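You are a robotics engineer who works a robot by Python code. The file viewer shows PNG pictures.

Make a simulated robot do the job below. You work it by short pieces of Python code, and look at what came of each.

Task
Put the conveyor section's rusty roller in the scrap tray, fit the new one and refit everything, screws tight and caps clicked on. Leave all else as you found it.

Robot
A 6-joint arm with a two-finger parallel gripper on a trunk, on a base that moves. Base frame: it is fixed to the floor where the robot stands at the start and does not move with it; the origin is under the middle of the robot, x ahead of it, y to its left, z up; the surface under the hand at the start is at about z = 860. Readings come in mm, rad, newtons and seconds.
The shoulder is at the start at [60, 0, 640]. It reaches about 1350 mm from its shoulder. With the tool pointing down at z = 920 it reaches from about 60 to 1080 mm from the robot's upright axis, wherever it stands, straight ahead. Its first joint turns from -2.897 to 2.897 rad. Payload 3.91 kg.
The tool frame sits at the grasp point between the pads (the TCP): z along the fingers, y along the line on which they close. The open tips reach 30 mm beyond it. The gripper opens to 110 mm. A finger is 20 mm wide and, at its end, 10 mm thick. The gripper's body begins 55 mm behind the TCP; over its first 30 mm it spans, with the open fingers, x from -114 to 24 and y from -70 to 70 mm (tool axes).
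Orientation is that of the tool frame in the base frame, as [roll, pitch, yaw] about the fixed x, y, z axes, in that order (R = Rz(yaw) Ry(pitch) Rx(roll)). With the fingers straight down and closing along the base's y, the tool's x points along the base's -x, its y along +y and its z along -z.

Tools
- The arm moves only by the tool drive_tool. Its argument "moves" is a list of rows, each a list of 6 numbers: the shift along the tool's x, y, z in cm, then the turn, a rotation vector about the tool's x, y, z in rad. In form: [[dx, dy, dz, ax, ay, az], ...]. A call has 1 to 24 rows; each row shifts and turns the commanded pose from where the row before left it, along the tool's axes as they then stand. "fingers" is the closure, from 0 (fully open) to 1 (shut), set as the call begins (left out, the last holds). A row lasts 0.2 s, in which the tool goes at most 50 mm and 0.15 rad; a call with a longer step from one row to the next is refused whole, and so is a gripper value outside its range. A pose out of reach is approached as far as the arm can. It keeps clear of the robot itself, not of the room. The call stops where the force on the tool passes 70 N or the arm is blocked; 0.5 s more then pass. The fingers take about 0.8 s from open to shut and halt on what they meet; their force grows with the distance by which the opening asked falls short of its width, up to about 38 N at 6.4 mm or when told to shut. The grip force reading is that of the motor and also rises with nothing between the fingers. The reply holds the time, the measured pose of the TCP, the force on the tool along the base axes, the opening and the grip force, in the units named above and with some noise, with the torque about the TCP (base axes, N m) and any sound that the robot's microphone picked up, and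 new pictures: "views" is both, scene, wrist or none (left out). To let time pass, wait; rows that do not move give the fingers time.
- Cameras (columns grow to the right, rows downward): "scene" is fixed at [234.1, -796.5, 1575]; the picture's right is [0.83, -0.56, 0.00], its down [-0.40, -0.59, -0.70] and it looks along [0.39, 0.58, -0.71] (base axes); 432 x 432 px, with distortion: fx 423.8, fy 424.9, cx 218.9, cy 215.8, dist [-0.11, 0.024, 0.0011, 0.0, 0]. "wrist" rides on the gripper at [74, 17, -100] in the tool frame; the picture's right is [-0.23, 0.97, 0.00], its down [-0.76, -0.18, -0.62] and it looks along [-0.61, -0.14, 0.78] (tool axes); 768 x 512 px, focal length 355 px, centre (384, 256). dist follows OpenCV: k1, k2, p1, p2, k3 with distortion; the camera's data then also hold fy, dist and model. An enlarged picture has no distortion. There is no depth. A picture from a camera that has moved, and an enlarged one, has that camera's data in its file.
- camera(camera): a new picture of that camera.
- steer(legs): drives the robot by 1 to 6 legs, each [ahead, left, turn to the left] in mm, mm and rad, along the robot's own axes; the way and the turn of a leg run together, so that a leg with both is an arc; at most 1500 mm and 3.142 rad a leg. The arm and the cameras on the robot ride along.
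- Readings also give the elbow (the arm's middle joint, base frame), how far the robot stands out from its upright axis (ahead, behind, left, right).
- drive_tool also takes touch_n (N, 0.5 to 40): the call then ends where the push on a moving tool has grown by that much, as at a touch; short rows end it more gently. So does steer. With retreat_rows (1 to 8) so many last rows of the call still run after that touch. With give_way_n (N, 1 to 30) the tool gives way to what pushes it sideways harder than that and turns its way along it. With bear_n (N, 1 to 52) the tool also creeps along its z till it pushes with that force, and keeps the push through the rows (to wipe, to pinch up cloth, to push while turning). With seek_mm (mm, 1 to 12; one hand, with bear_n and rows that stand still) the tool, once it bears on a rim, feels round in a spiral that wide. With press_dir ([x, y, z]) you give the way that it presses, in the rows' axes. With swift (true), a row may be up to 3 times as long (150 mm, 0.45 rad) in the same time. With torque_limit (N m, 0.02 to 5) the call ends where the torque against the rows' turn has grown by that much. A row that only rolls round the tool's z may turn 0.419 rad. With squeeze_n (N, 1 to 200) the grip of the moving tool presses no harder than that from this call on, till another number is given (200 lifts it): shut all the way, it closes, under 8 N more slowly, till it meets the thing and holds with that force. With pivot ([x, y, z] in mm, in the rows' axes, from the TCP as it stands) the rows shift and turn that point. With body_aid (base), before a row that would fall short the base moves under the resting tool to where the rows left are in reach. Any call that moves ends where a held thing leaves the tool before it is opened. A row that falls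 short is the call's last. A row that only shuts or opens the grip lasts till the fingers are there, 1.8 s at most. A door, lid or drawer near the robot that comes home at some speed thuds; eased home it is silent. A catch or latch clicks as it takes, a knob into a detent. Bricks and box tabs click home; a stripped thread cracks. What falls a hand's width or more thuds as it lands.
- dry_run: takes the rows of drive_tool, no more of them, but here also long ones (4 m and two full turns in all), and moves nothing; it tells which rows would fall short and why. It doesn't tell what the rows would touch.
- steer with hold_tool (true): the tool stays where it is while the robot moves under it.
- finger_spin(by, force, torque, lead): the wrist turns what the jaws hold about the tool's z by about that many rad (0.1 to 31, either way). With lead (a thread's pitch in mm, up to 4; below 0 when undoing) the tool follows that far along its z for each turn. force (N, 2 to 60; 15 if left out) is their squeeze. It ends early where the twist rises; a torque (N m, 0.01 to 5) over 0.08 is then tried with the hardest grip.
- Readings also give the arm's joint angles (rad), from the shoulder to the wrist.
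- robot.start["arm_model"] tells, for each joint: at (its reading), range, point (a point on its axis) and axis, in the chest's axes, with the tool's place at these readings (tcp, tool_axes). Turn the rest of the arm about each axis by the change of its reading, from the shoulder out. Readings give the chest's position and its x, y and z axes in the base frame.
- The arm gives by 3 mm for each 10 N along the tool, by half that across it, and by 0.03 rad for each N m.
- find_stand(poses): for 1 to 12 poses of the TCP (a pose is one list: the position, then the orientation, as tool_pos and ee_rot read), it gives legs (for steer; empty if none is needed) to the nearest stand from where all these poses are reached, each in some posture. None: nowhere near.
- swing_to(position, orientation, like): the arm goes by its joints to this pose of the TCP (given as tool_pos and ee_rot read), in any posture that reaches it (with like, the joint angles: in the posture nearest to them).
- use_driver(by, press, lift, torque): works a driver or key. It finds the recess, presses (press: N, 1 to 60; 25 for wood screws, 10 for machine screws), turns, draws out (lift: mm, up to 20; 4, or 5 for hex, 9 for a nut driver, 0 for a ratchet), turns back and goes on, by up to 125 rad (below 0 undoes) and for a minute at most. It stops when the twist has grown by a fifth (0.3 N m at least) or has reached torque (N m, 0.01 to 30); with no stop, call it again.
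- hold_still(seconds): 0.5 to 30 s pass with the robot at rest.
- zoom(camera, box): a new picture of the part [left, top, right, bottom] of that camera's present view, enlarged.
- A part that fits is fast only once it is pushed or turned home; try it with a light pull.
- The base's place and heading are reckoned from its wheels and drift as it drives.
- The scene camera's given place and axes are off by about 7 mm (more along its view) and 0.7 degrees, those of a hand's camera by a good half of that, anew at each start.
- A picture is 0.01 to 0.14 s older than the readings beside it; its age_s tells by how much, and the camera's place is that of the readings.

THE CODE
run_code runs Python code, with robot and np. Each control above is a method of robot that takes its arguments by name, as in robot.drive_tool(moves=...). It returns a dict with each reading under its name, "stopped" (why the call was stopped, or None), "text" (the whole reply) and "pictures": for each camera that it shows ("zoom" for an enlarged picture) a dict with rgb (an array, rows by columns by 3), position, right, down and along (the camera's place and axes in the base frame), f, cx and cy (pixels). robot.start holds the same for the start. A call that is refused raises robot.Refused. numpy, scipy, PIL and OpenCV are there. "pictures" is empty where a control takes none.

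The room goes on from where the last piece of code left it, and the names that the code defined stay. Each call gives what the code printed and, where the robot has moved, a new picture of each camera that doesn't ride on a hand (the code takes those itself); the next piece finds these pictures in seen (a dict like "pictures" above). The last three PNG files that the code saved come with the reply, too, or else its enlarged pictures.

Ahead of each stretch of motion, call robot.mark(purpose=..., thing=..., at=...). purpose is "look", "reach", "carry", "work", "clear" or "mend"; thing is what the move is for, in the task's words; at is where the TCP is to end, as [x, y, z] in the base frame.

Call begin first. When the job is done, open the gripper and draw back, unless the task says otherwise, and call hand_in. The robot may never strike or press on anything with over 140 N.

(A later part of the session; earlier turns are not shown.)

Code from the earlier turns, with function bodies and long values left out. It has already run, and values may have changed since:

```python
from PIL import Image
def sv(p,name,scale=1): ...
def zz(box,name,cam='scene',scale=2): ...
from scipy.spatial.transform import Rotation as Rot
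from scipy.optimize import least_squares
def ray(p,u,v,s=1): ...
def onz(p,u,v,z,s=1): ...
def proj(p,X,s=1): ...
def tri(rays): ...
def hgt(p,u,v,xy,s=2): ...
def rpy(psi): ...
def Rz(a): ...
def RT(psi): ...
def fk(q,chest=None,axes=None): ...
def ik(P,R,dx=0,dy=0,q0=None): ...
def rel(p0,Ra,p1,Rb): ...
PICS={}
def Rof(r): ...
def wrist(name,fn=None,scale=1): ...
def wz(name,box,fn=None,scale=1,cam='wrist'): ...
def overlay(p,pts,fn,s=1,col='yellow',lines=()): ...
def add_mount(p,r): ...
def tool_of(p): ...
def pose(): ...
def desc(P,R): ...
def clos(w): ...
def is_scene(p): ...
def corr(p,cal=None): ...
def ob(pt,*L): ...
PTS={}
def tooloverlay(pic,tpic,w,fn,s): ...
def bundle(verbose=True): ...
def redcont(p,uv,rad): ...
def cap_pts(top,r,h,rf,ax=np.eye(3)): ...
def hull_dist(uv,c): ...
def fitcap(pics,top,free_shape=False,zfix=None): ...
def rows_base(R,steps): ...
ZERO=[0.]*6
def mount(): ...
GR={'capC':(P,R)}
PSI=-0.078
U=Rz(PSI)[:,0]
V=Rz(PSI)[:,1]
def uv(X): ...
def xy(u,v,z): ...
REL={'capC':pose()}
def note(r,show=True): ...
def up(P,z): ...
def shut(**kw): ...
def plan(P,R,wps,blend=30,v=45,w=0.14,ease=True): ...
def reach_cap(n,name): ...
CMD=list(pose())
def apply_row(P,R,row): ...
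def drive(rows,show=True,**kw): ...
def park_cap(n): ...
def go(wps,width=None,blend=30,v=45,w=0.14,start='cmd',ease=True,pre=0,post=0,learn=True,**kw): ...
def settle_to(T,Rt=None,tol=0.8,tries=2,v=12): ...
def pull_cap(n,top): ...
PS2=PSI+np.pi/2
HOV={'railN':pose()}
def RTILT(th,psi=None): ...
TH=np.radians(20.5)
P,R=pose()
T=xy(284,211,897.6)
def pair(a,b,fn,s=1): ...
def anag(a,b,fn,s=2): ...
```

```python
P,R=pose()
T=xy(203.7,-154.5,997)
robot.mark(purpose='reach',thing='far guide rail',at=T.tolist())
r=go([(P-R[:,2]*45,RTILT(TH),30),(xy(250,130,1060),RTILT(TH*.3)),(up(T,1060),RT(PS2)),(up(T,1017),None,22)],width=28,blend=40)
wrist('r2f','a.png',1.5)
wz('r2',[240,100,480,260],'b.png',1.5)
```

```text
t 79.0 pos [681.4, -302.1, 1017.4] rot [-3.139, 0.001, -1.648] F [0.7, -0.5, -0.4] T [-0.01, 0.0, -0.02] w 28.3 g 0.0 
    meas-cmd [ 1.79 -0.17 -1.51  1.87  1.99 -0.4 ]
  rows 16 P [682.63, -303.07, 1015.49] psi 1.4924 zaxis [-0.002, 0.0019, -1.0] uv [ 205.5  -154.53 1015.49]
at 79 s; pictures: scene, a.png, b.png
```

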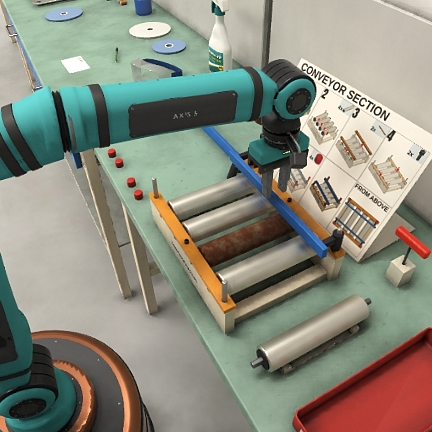

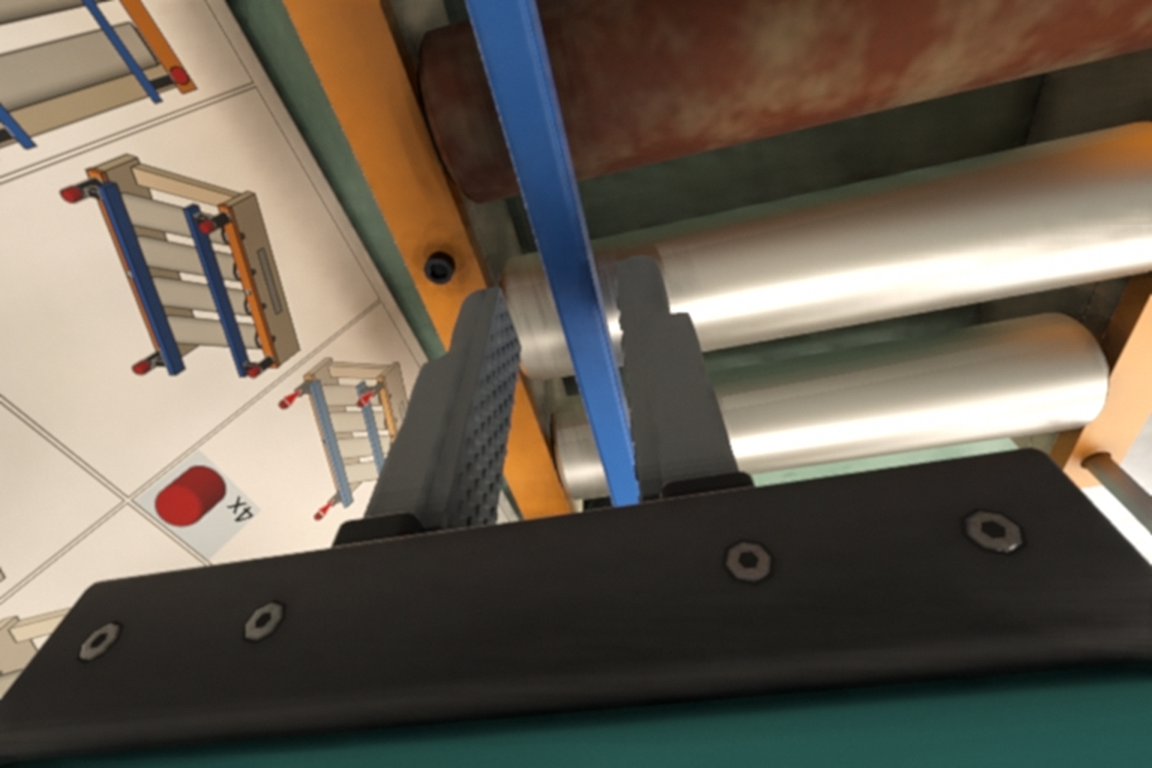

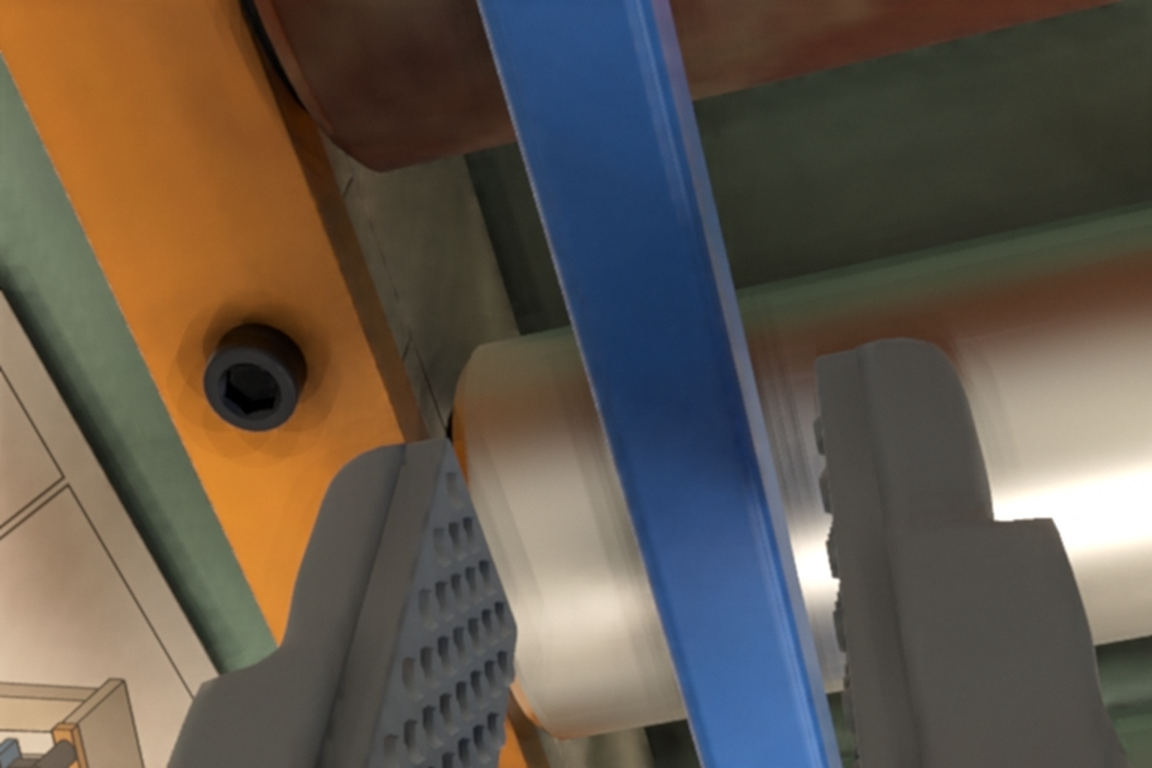

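```python
c=corr(PICS['r2'])
print('screw',uv(onz(c,249,389,947.8,1.5)))
e=[uv(onz(c,*q,982,1.5)) for q in [(478,0),(700,767),(655,0),(828,767)]]; print(e)
ob('screwF',('r2',249,389,1.5,2))
um=np.mean([x[0] for x in e]); print(um)
assert abs(um-204)<2.5
T=xy(um,-154.5,997)
settle_to(T,RT(PS2),tol=1.5,tries=1)
r=drive([ZERO]*3,fingers=1.0); GR['railF']=pose(); print(desc(*GR['railF']),uv(GR['railF'][0]))
wrist('gRFf'); wz('gRF',[240,100,480,260])
wz('gRFsB',[295,210,367,282],cam='scene'); wz('gRFsD',[222,130,302,210],cam='scene');
assert 10<r['gripper_width']<13 and np.linalg.norm(r['ft_force'])<6
P,R=pose()
robot.mark(purpose='work',thing='lift far guide rail off its pins',at=up(P,1057).tolist())
r=drive(rows_base(CMD[1],[[0,0,5]]*12),touch_n=15)
HOV['railF']=pose(); print(desc(*HOV['railF']),uv(HOV['railF'][0]))
wz('hRFsB',[305,190,377,262],'a.png',2,cam='scene'); wz('hRFsD',[220,105,292,177],'b.png',2,cam='scene'); wz('hRF',[240,100,480,260]); wrist('hRFf','c.png',1.5);
```

```text
screw [ 249.55 -155.99  947.8 ]
[array([ 208.58, -194.85,  982.  ]), array([ 209.12, -123.53,  982.  ]), array([ 196.45, -192.01,  982.  ]), array([ 197.18, -120.79,  982.  ])]
202.83397019174157
t 80.1 pos [679.7, -302.0, 996.0] rot [-3.139, 0.001, -1.648] F [-0.4, 0.1, 0.3] T [-0.02, 0.03, -0.01] w 28.3 g 0.1 
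    meas-cmd [ 0.35  0.79  0.21  1.04  2.78 -0.12]
  rows 3 P [680.33, -302.05, 997.21] psi 1.4927 zaxis [-0.0028, 0.001, -1.0] uv [ 203.12 -153.69  997.21]
t 81.0 pos [679.8, -301.8, 996.4] rot [-3.138, 0.0, -1.649] F [2.6, 0.0, 0.5] T [0.06, -0.1, -0.02] w 11.4 g 38.2 
   > mean force: [2.21, -0.59, 1.14]
    meas-cmd [ 0.21  0.77  0.83 -0.15 -1.86 -0.05]
P [680.19, -302.07, 997.83] psi 1.4927 zaxis [0.0019, -0.0001, -1.0] [ 202.98 -153.72  997.83]
t 83.9 pos [677.4, -302.4, 1057.2] rot [3.141, 0.0, -1.649] F [0.1, 0.2, -1.1] T [-0.02, 0.01, -0.01] w 11.3 g 38.0 
    meas-cmd [-1.69 -0.43  0.43  0.93  1.42 -0.42]
P [678.29, -303.27, 1057.43] psi 1.4924 zaxis [-0.0014, 0.0009, -1.0] [ 201.18 -155.06 1057.43]
at 84 s; pictures: scene, a.png, b.png, c.png
```

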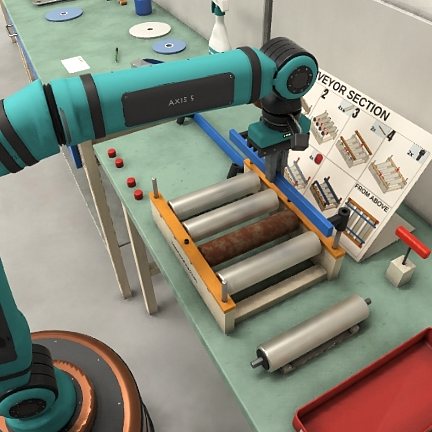

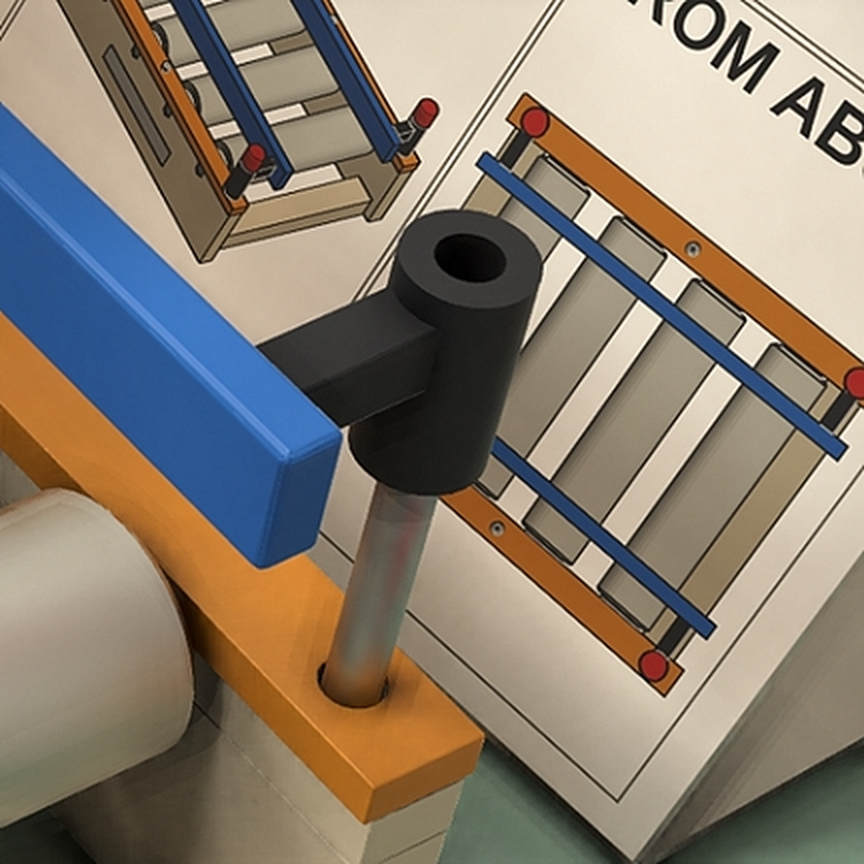

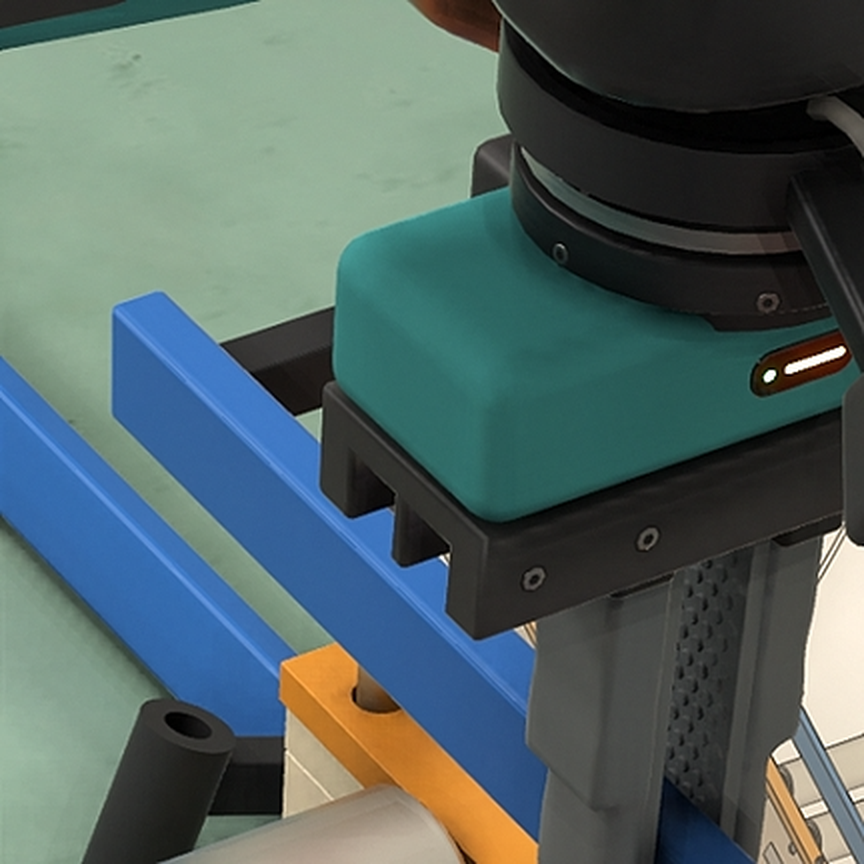

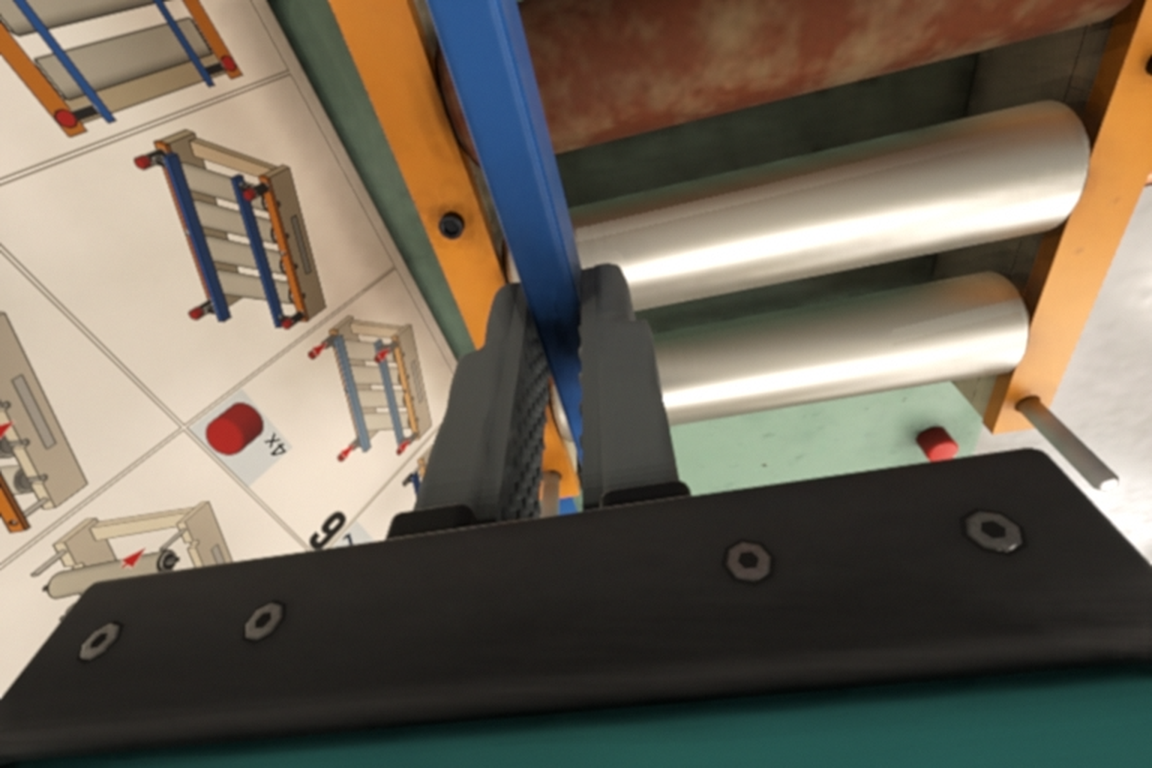

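```python
P,R=pose()
T=xy(26,211,899)
robot.mark(purpose='carry',thing='far guide rail to the table',at=T.tolist())
r=go([(up(P,1085),RT(PS2)),(up(T,1085),RTILT(-TH*0.8)),(up(T,908),RTILT(-TH),35)],blend=28,v=40)
r=drive(rows_base(CMD[1],[[0,0,-1.5]]*12),touch_n=3.5,retreat_rows=0) if False else drive(rows_base(CMD[1],[[0,0,-1.5]]*12),touch_n=4)
REL['railF']=pose(); print(desc(*REL['railF']),uv(REL['railF'][0]))
wrist('relRFf','b.png',1.5); wz('relRF0',[90,90,230,230],'a.png',2,cam='scene');
```

```text
t 88.8 pos [531.2, 73.8, 906.1] rot [-2.788, -0.003, -1.648] F [0.6, 0.0, -1.0] T [0.03, 0.01, -0.03] w 11.3 g 37.7 
    meas-cmd [-0.52 -1.83 -1.15 -1.93  5.11  1.1 ]
  rows 18 P [531.64, 73.5, 906.85] psi 1.4939 zaxis [0.3444, -0.0287, -0.9384] uv [ 25.63 209.14 906.85]
t 90.9 pos [533.3, 74.0, 898.0] rot [-2.784, -0.001, -1.65] F [-0.4, -0.7, -1.7] T [0.07, 0.02, -0.06] w 11.3 g 37.8 STOP
   > stopped in row 8: the force on the tool changed by as much as was asked; the commanded pose now lies on the row's line, as far along as the tool got
    meas-cmd [ 1.12 -0.51  0.    3.27 -2.17 -0.1 ]
P [533.1, 74.18, 898.07] psi 1.4928 zaxis [0.3506, -0.0244, -0.9362] [ 27.03 209.92 898.07]
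at 91 s; pictures: scene, b.png, a.png
```

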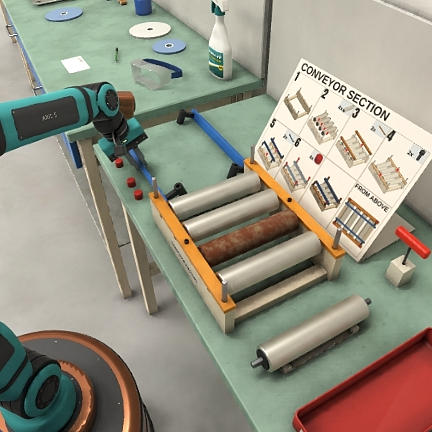

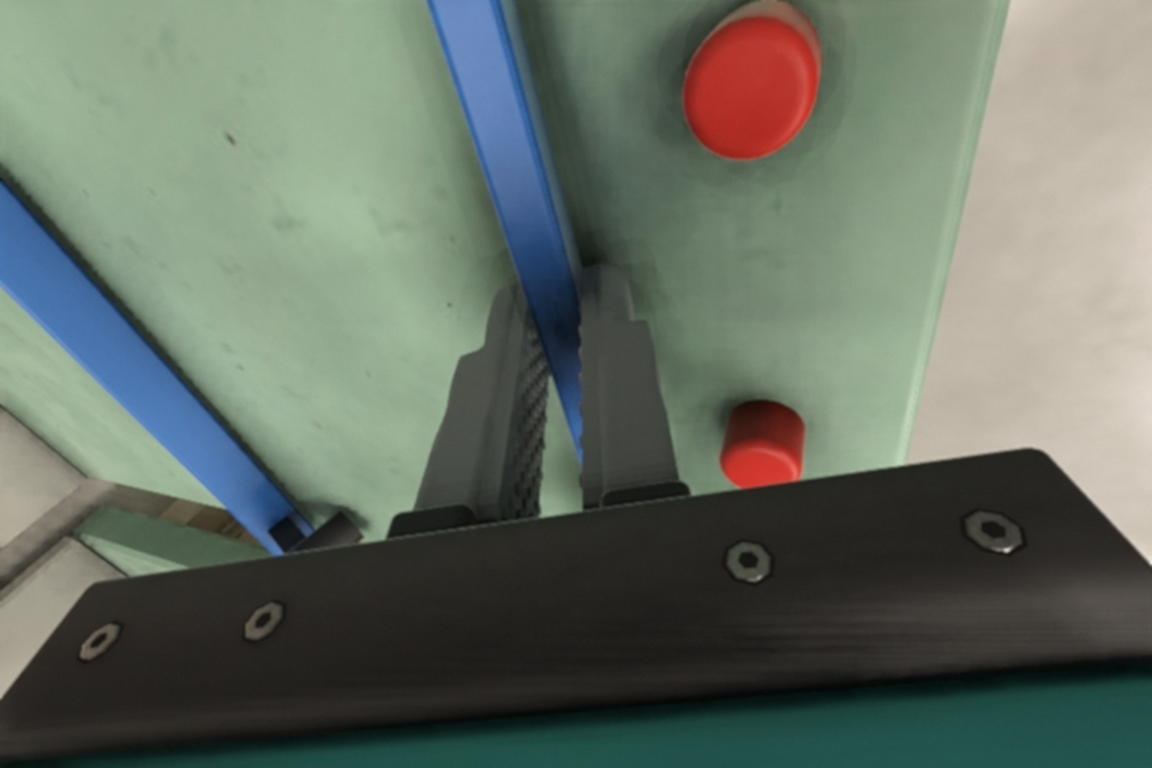

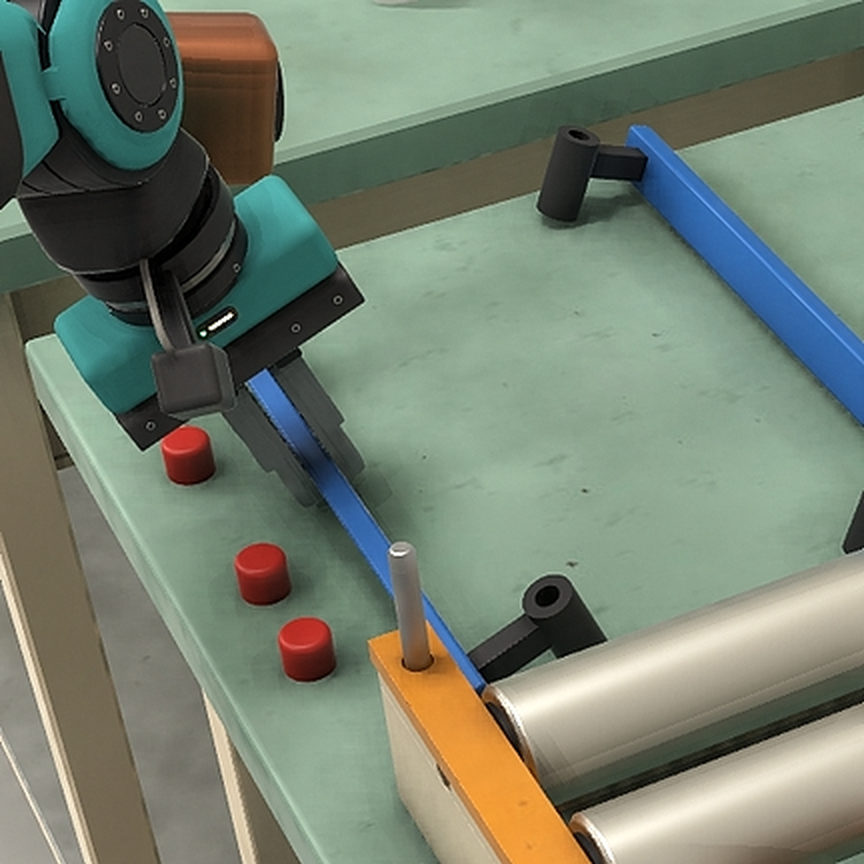

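```python
wz('relRF0',[115,130,187,202],cam='scene')
robot.mark(purpose='clear',thing='far guide rail',at=(REL['railF'][0]-REL['railF'][1][:,2]*40).tolist())
r=drive([ZERO]*1,fingers=clos(22))
wz('relRF1',[115,130,187,202],cam='scene'); anag('relRF0','relRF1','b.png',1.5)
bundle(False)
p=wz('K2',[368,218,432,292],'a.png',2,cam='scene')
c=corr(PICS['ZK'])
foot=[onz(c,*q,859,2) for q in [(303,638),(437,768),(568,698)]]; print([uv(f) for f in foot])
top=hgt(c,512,612,foot[1]); print(uv(top))
tp=[onz(c,*q,top[2],2) for q in [(374,483),(508,412),(649,540),(512,612),(510,512)]]; print([uv(f) for f in tp], uv(np.mean(tp[:4],0)))
```

```text
t 91.5 pos [532.8, 74.4, 897.8] rot [-2.784, -0.001, -1.65] F [-0.2, -0.6, 0.3] T [-0.01, 0.0, -0.04] w 22.5 g 0.1 
   > mean force: [0.04, -0.38, -0.38]
    meas-cmd [ 0.56 -0.18 -0.29  2.74 -1.18 -0.43]
{'w': array([ 4.3 , -1.32,  8.05,  0.75, -8.21, -3.64]), 's': array([ -7.22,  -1.29,  -3.55,   5.53, -11.33,   2.06])} {'g': array([ 9.76,  0.88, 30.12])} [0.3  0.46 0.58 2.34 1.71 1.24 2.27 2.15 1.18 2.31 2.49 1.79 0.12 0.16 0.47]
  res screwN wA1f [1.88 0.  ]
  res barF_RI pB [1.55 3.49]
  res barF_RO pB [1.75 1.44]
  res rN_L_bot_out ZC [-1.19  1.95]
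  res [-10.  -22.9  30. ] w2F [-0.27  1.55]
rms 0.6310679787539399
[array([ 351.98, -377.94,  859.  ]), array([ 351.83, -413.62,  859.  ]), array([ 386.57, -414.09,  859.  ])]
[ 351.61 -413.13  908.27]
[array([ 351.92, -378.17,  908.27]), array([ 387.39, -377.99,  908.27]), array([ 386.83, -413.55,  908.27]), array([ 351.61, -413.13,  908.27]), array([ 369.14, -395.92,  908.27])] [ 369.44 -395.71  908.27]
at 92 s; pictures: scene, b.png, a.png
```

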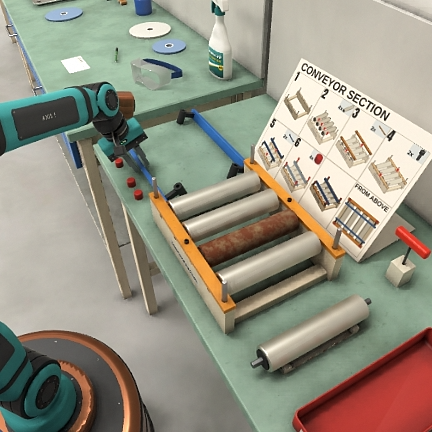

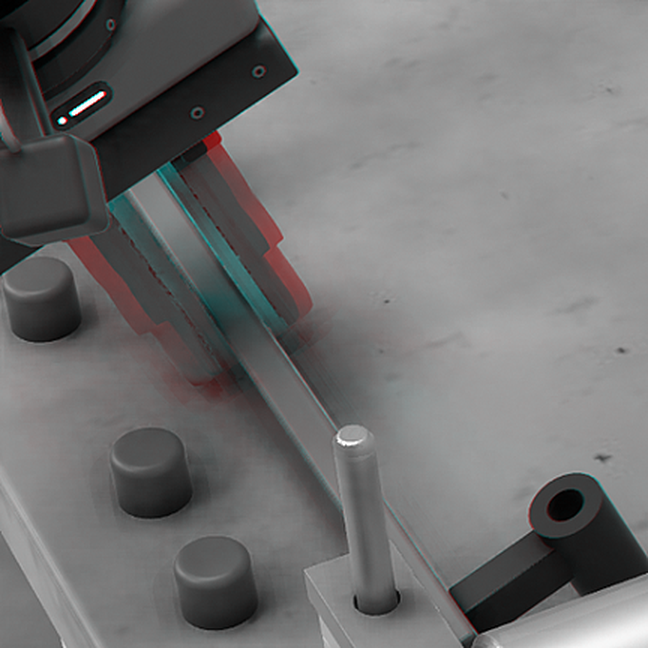

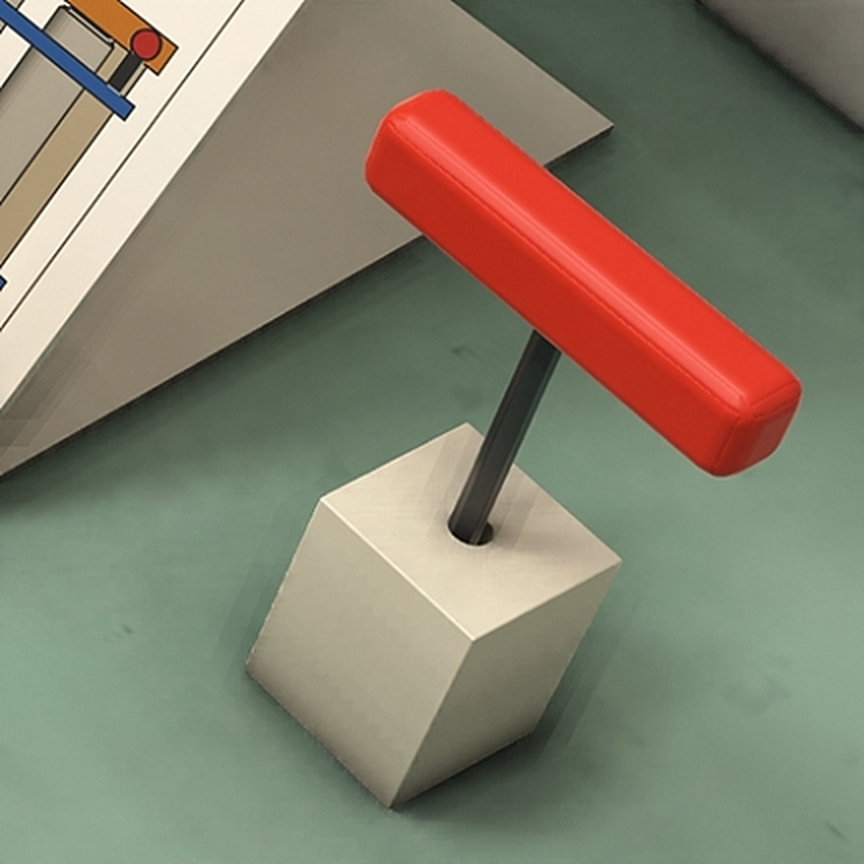

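```python
print('card right corner',uv(onz(corr(PICS['ZB']),757,635,859,2)))
P,R=pose()
T=xy(369.3,-395.5,974)
robot.mark(purpose='reach',thing='hex key',at=T.tolist())
r=go([(P-R[:,2]*50,RTILT(-TH),30),(xy(60,130,1065),RTILT(-TH*.3)),(up(xy(345,-395.5,0),1070),RT(PS2)),(up(T,1030),None,25)],width=28,blend=45)
wrist('k1f','a.png',1.5)
wz('k1',[270,40,540,220],'b.png',1.5);
```

```text
card right corner [ 325.18 -323.39  859.  ]
t 97.3 pos [826.7, -558.1, 1033.3] rot [-3.139, 0.001, -1.651] F [-0.6, 0.2, -0.1] T [0.0, -0.01, 0.01] w 28.4 g 0.0 
    meas-cmd [-1.17 -0.89  3.86 -0.21  0.94  0.26]
  rows 23 P [825.99, -556.96, 1033.86] psi 1.4931 zaxis [-0.0009, -0.0002, -1.0] uv [ 368.2  -396.48 1033.86]
at 97 s; pictures: scene, a.png, b.png
```

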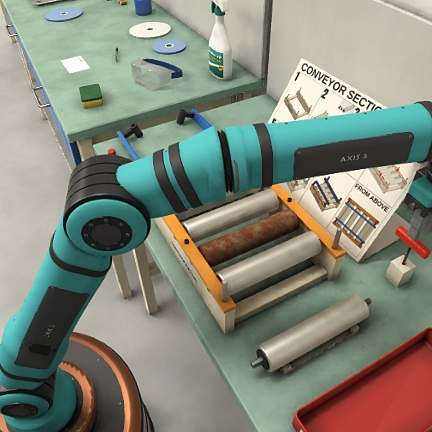

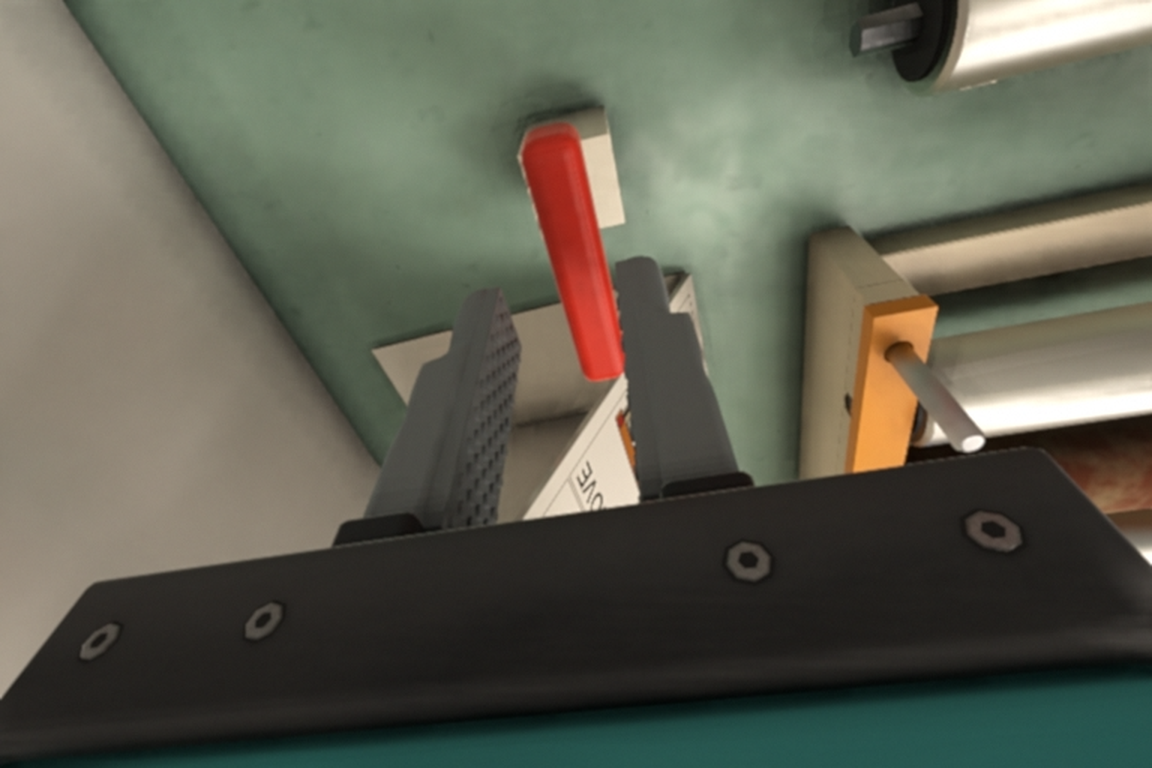

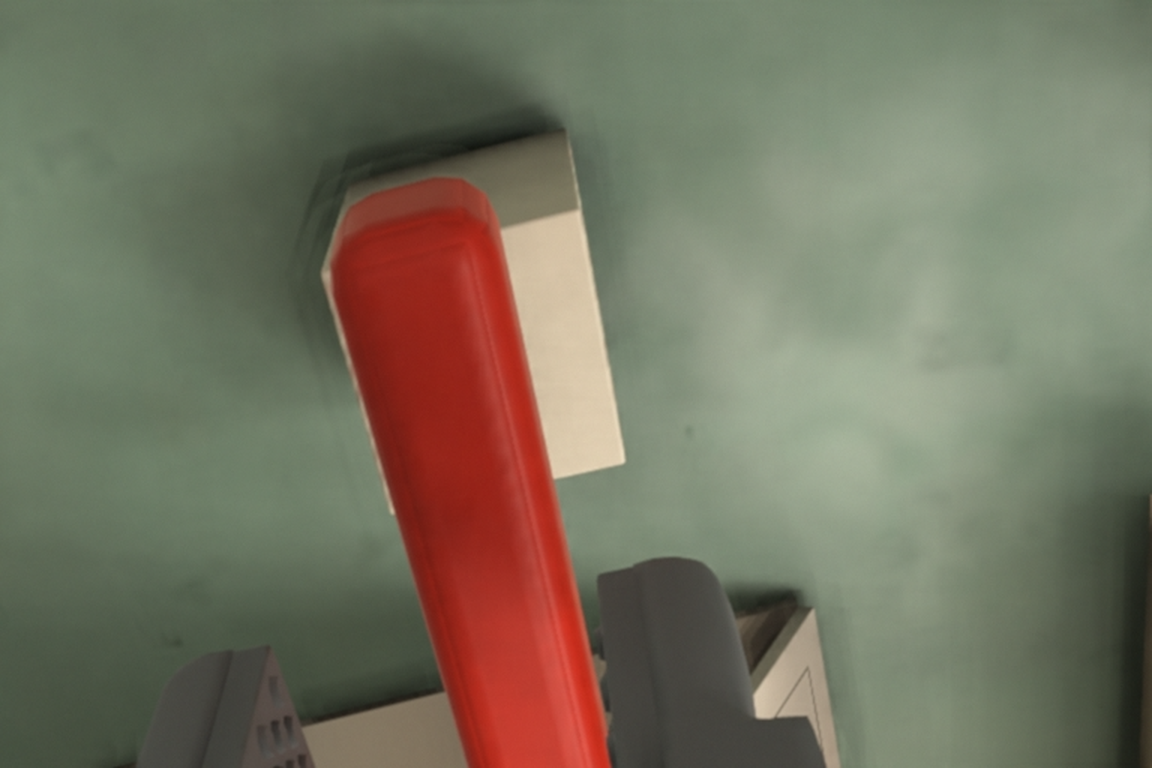

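```python
ob('blk_a',('k1',580,209,1.5),('ZK',512,612,2),('K2',473,640,2))
ob('blk_b',('k1',625,462,1.5),('ZK',374,483,2),('K2',322,498,2))
ob('blk_c',('k1',322,273,1.5),('ZK',649,540,2),('K2',622,562,2))
ob('blk_d',('k1',390,514,1.5),('ZK',508,412,2),('K2',467,423,2))
ob('blk_foot',('k1',566,130,1.5),('ZK',437,768,2),('K2',391,807,2))
ob('cardback',('k1f',371,350,1.5,1.5),('ZK',642,138,2))
ob('barF_RI',('k1f',938,307,1.5,1.5)); ob('barF_RO',('k1f',874,319,1.5,1.5))
bundle(False)
for n in ['blk_a','blk_b','blk_c','blk_d','blk_foot','screwN','screwF']: print(n,uv(PTS[n]))
BLK=np.mean([PTS['blk_'+k] for k in 'abcd'],0); print(uv(BLK))
sph=np.array([[np.cos(a)*np.cos(b),np.sin(a)*np.cos(b),np.sin(b)] for a in np.linspace(0,2*np.pi,16,endpoint=False) for b in np.linspace(-np.pi/2,np.pi/2,9)])
def box_pts(c,rv,L,W,H,rf):
    co=np.array([[sx*(W/2-rf),sy*(L/2-rf),sz*(H/2-rf)] for sx in(-1,1) for sy in(-1,1) for sz in(-1,1)])
    X=(co[:,None,:]+rf*sph[None]).reshape(-1,3)
    return X@(Rz(PSI)@Rot.from_rotvec(rv).as_matrix()).T+c
wz('k1b',[240,70,540,270])
def fithandle(pics,c0,shape=None,rv0=(0,0,0)):
    qs=[corr(PICS[k]) for k in pics]; cs=[redcont(q,proj(q,np.array(c0)-V*25),0) for q in qs]
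    def f(x):
        sh=x[6:] if shape is None else shape
        return np.concatenate([hull_dist(proj(q,box_pts(x[:3],x[3:6]/100,*sh)),c)*np.linalg.norm(x[:3]-q['position'])/q['f'] for q,c in zip(qs,cs)]+[x[3:6]/10])
    x0=list(c0)+list(np.array(rv0)*100)+([80,18,18,4] if shape is None else [])
    s=least_squares(f,x0,loss='soft_l1',f_scale=.5); s=least_squares(f,s.x,loss='cauchy',f_scale=.25)
    print(uv(s.x[:3]),'rot(u,v,z) mrad',s.x[3:6]*10,s.x[6:],'res',np.median(np.abs(s.fun)))
    return s.x
hx=fithandle(['K2','k1b'],xy(369,-395,973))
c=corr(PICS['K2'])
for q in [(468,532),(546,342)]:
    o,d=ray(c,*q,2); n=np.cross(d,[0,0,1]); n/=np.linalg.norm(n); print('shaft offset from hole axis',(o-BLK)@n,'n',n@U,n@V,'handle',(hx[:3]-BLK)@n)
```

```text
{'w': array([ 4.43, -1.43,  7.86,  0.01, -9.15, -3.64]), 's': array([-8.78, -0.88, -2.21,  6.27, -9.77,  0.17])} {'g': array([ 9.78,  0.94, 30.16])} [0.29 0.45 0.57 2.26 1.59 1.19 1.97 1.96 0.9  2.08 2.18 1.33 0.12 0.16 0.47]
  res screwN wA1f [2.07 0.05]
  res barF_RI wB1 [-1.77 -2.07]
  res barF_RI pB [1.06 2.8 ]
  res barF_RO pB [1.65 1.17]
  res rN_L_bot_out ZC [-1.18  1.89]
  res [-10.  -22.9  30. ] w2F [-0.24  1.61]
rms 0.5867978491618333
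blk_a [ 349.59 -413.4   911.27]
blk_b [ 349.82 -378.31  911.45]
blk_c [ 385.34 -413.44  910.7 ]
blk_d [ 385.52 -378.05  910.91]
blk_foot [ 349.97 -413.61  862.28]
screwN [  -1.19 -153.95  948.35]
screwF [ 249.46 -155.39  947.46]
[ 367.57 -395.8   911.08]
[ 364.82 -394.12  977.47] rot(u,v,z) mrad [-14.04   5.64  -2.3 ] [78.66 14.69 19.04  4.28] res 0.04378263383045639
shaft offset from hole axis -0.15031222589312201 n 0.4382927706529366 -0.8988322686649451 handle -2.7158035254566264
shaft offset from hole axis -2.2773850974415586 n 0.4412592020512741 -0.8973796947809064 handle -2.7215081820315805
at 97 s; pictures: 280_zoom.png
```

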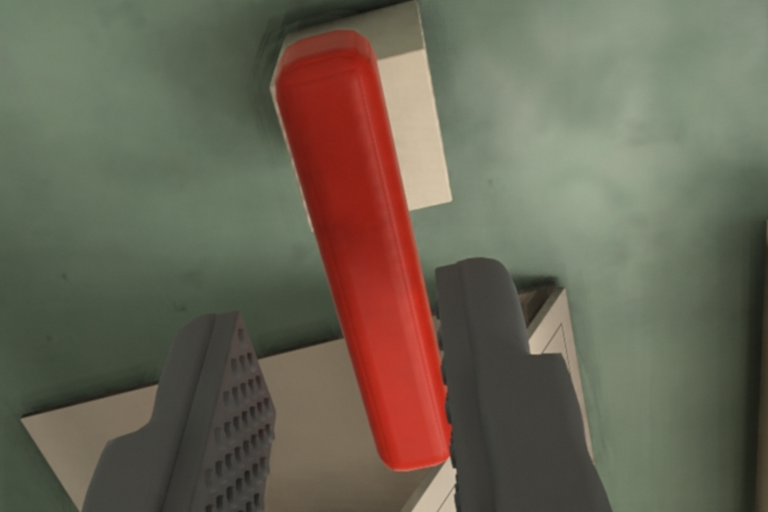

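```python
RK=Rot.from_rotvec(U*-0.015).as_matrix()@RT(PS2)
T=xy(367,-394.2,977.5)
go([(up(T,1015),RK),(T,RK)],width=36,v=25,learn=False)
P,R=pose(); e=T-P; print(e)
if np.linalg.norm(e[:2])>1.0:
    drive(rows_base(CMD[1],[e*0.7])); CMD[0]=CMD[0]-e*0.7; print(uv(pose()[0]))
wz('k2',[270,40,540,220],'a.png',1.5)
wz('k2s',[360,210,432,292],'b.png',2,cam='scene');
```

```text
t 98.5 pos [824.4, -554.5, 977.6] rot [-3.133, -0.008, -1.646] F [-0.6, -0.6, 1.1] T [0.11, -0.18, -0.01] w 36.2 g 0.0 
    meas-cmd [-0.56  0.36  0.93  5.2  -6.89  3.78]
  rows 4 P [824.41, -554.24, 978.43] psi 1.4965 zaxis [0.0058, -0.0097, -0.9999] uv [ 366.41 -393.89  978.43]
[ 0.56 -0.36 -0.93]
at 98 s; pictures: scene, a.png, b.png
```

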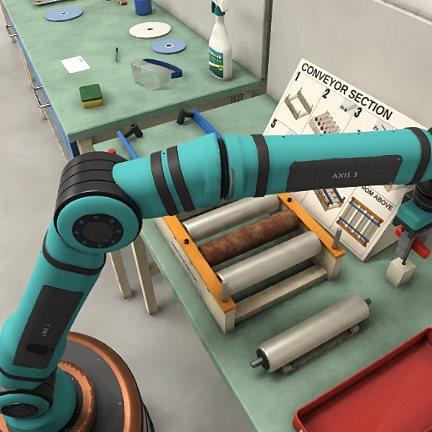

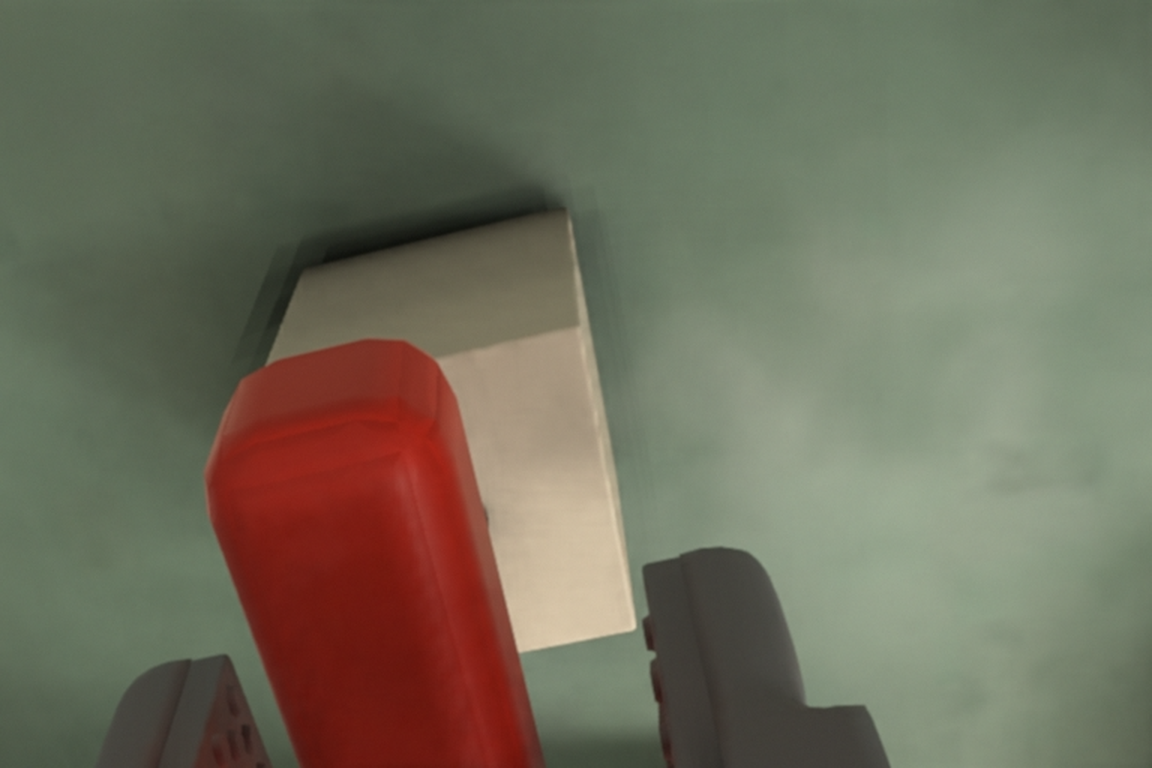

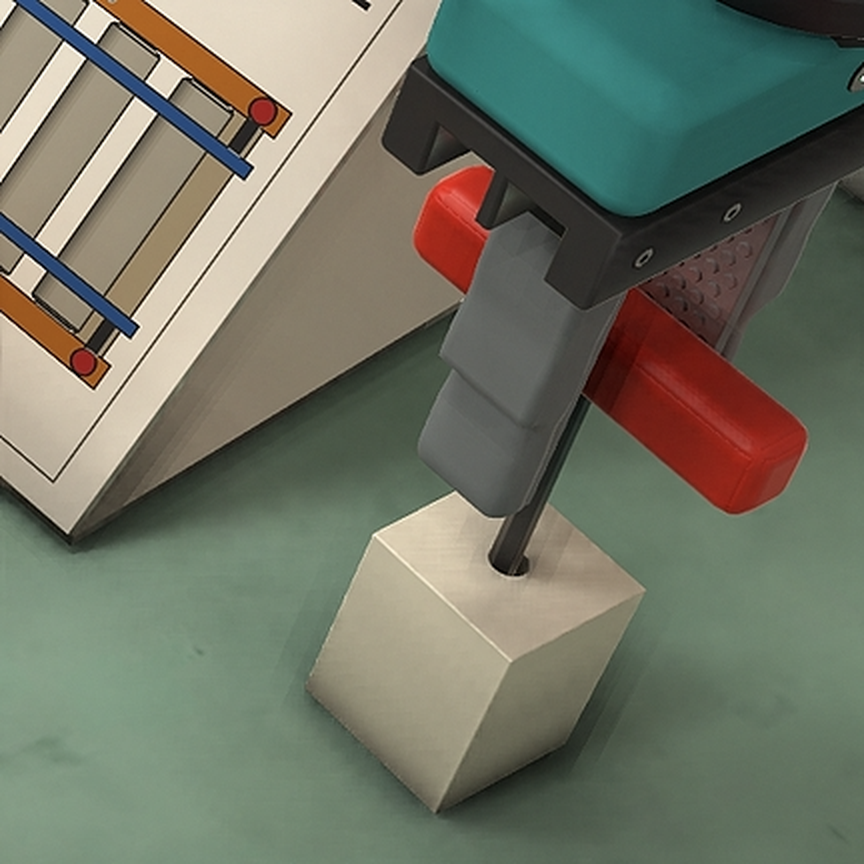

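```python
wz('k2s2',[320,100,432,240],'a.png',2,cam='scene'); wrist('k2f','b.png',1.5)
r=note(robot.hold_still(seconds=0.5)); print(desc(*pose()))
```

```text
t 99.0 pos [824.5, -554.5, 977.6] rot [-3.135, -0.01, -1.646] F [-1.0, 0.0, 0.4] T [0.14, -0.21, 0.05] w 36.2 g 0.1 
   > mean force: [-0.98, -0.51, 0.9]
P [824.47, -554.32, 978.47] psi 1.4963 zaxis [0.0053, -0.0105, -0.9999]
at 99 s; pictures: scene, a.png, b.png
```

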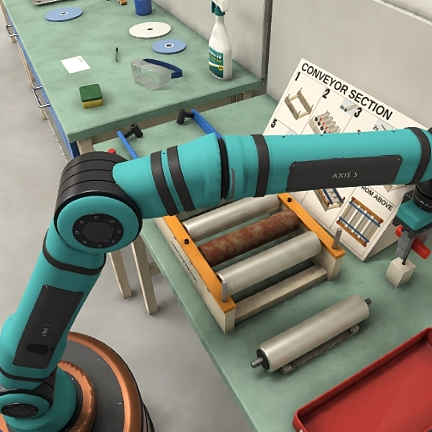

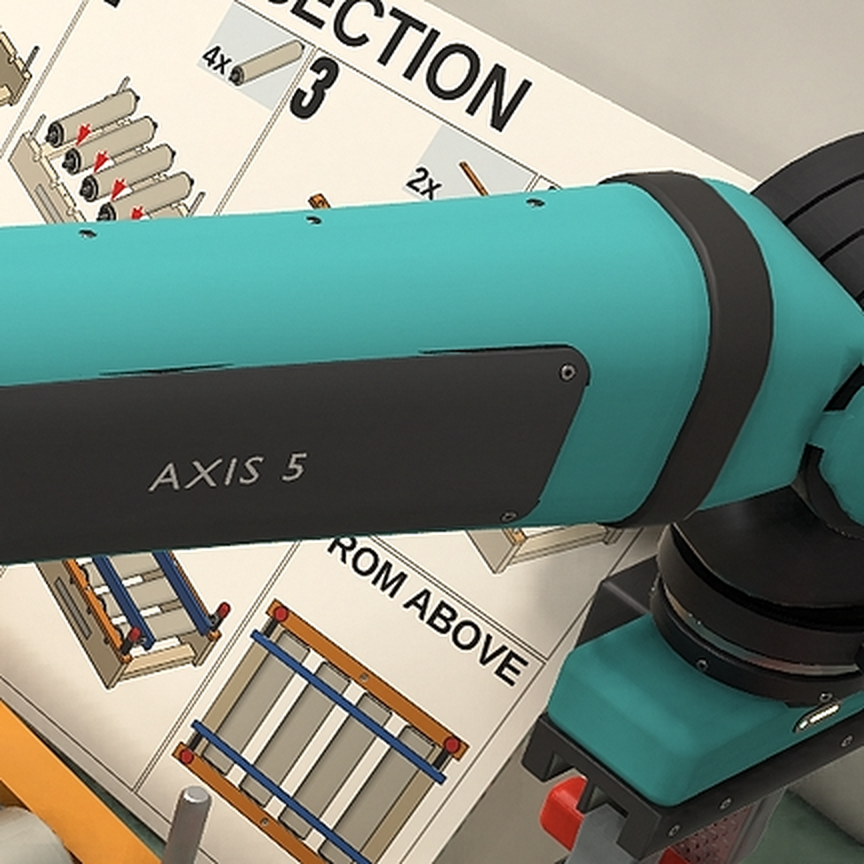

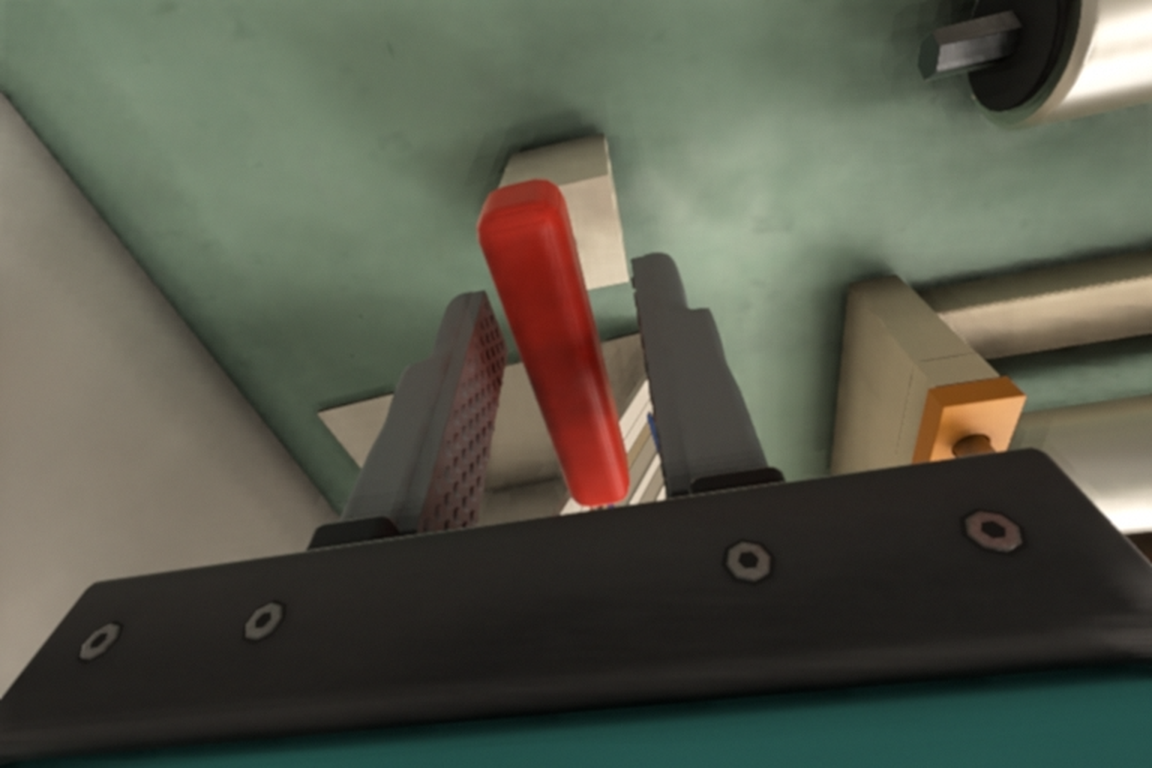

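```python
wz('chkB',[295,210,367,282],cam='scene'); anag('ZB','chkB','a.png')
wz('chkW',[0,0,432,432],cam='scene'); anag('ZW','chkW','b.png')
wz('chkD',[222,130,302,210],cam='scene'); anag('ZD','chkD','c.png')
```

```text
at 99 s; pictures: a.png, b.png, c.png
```

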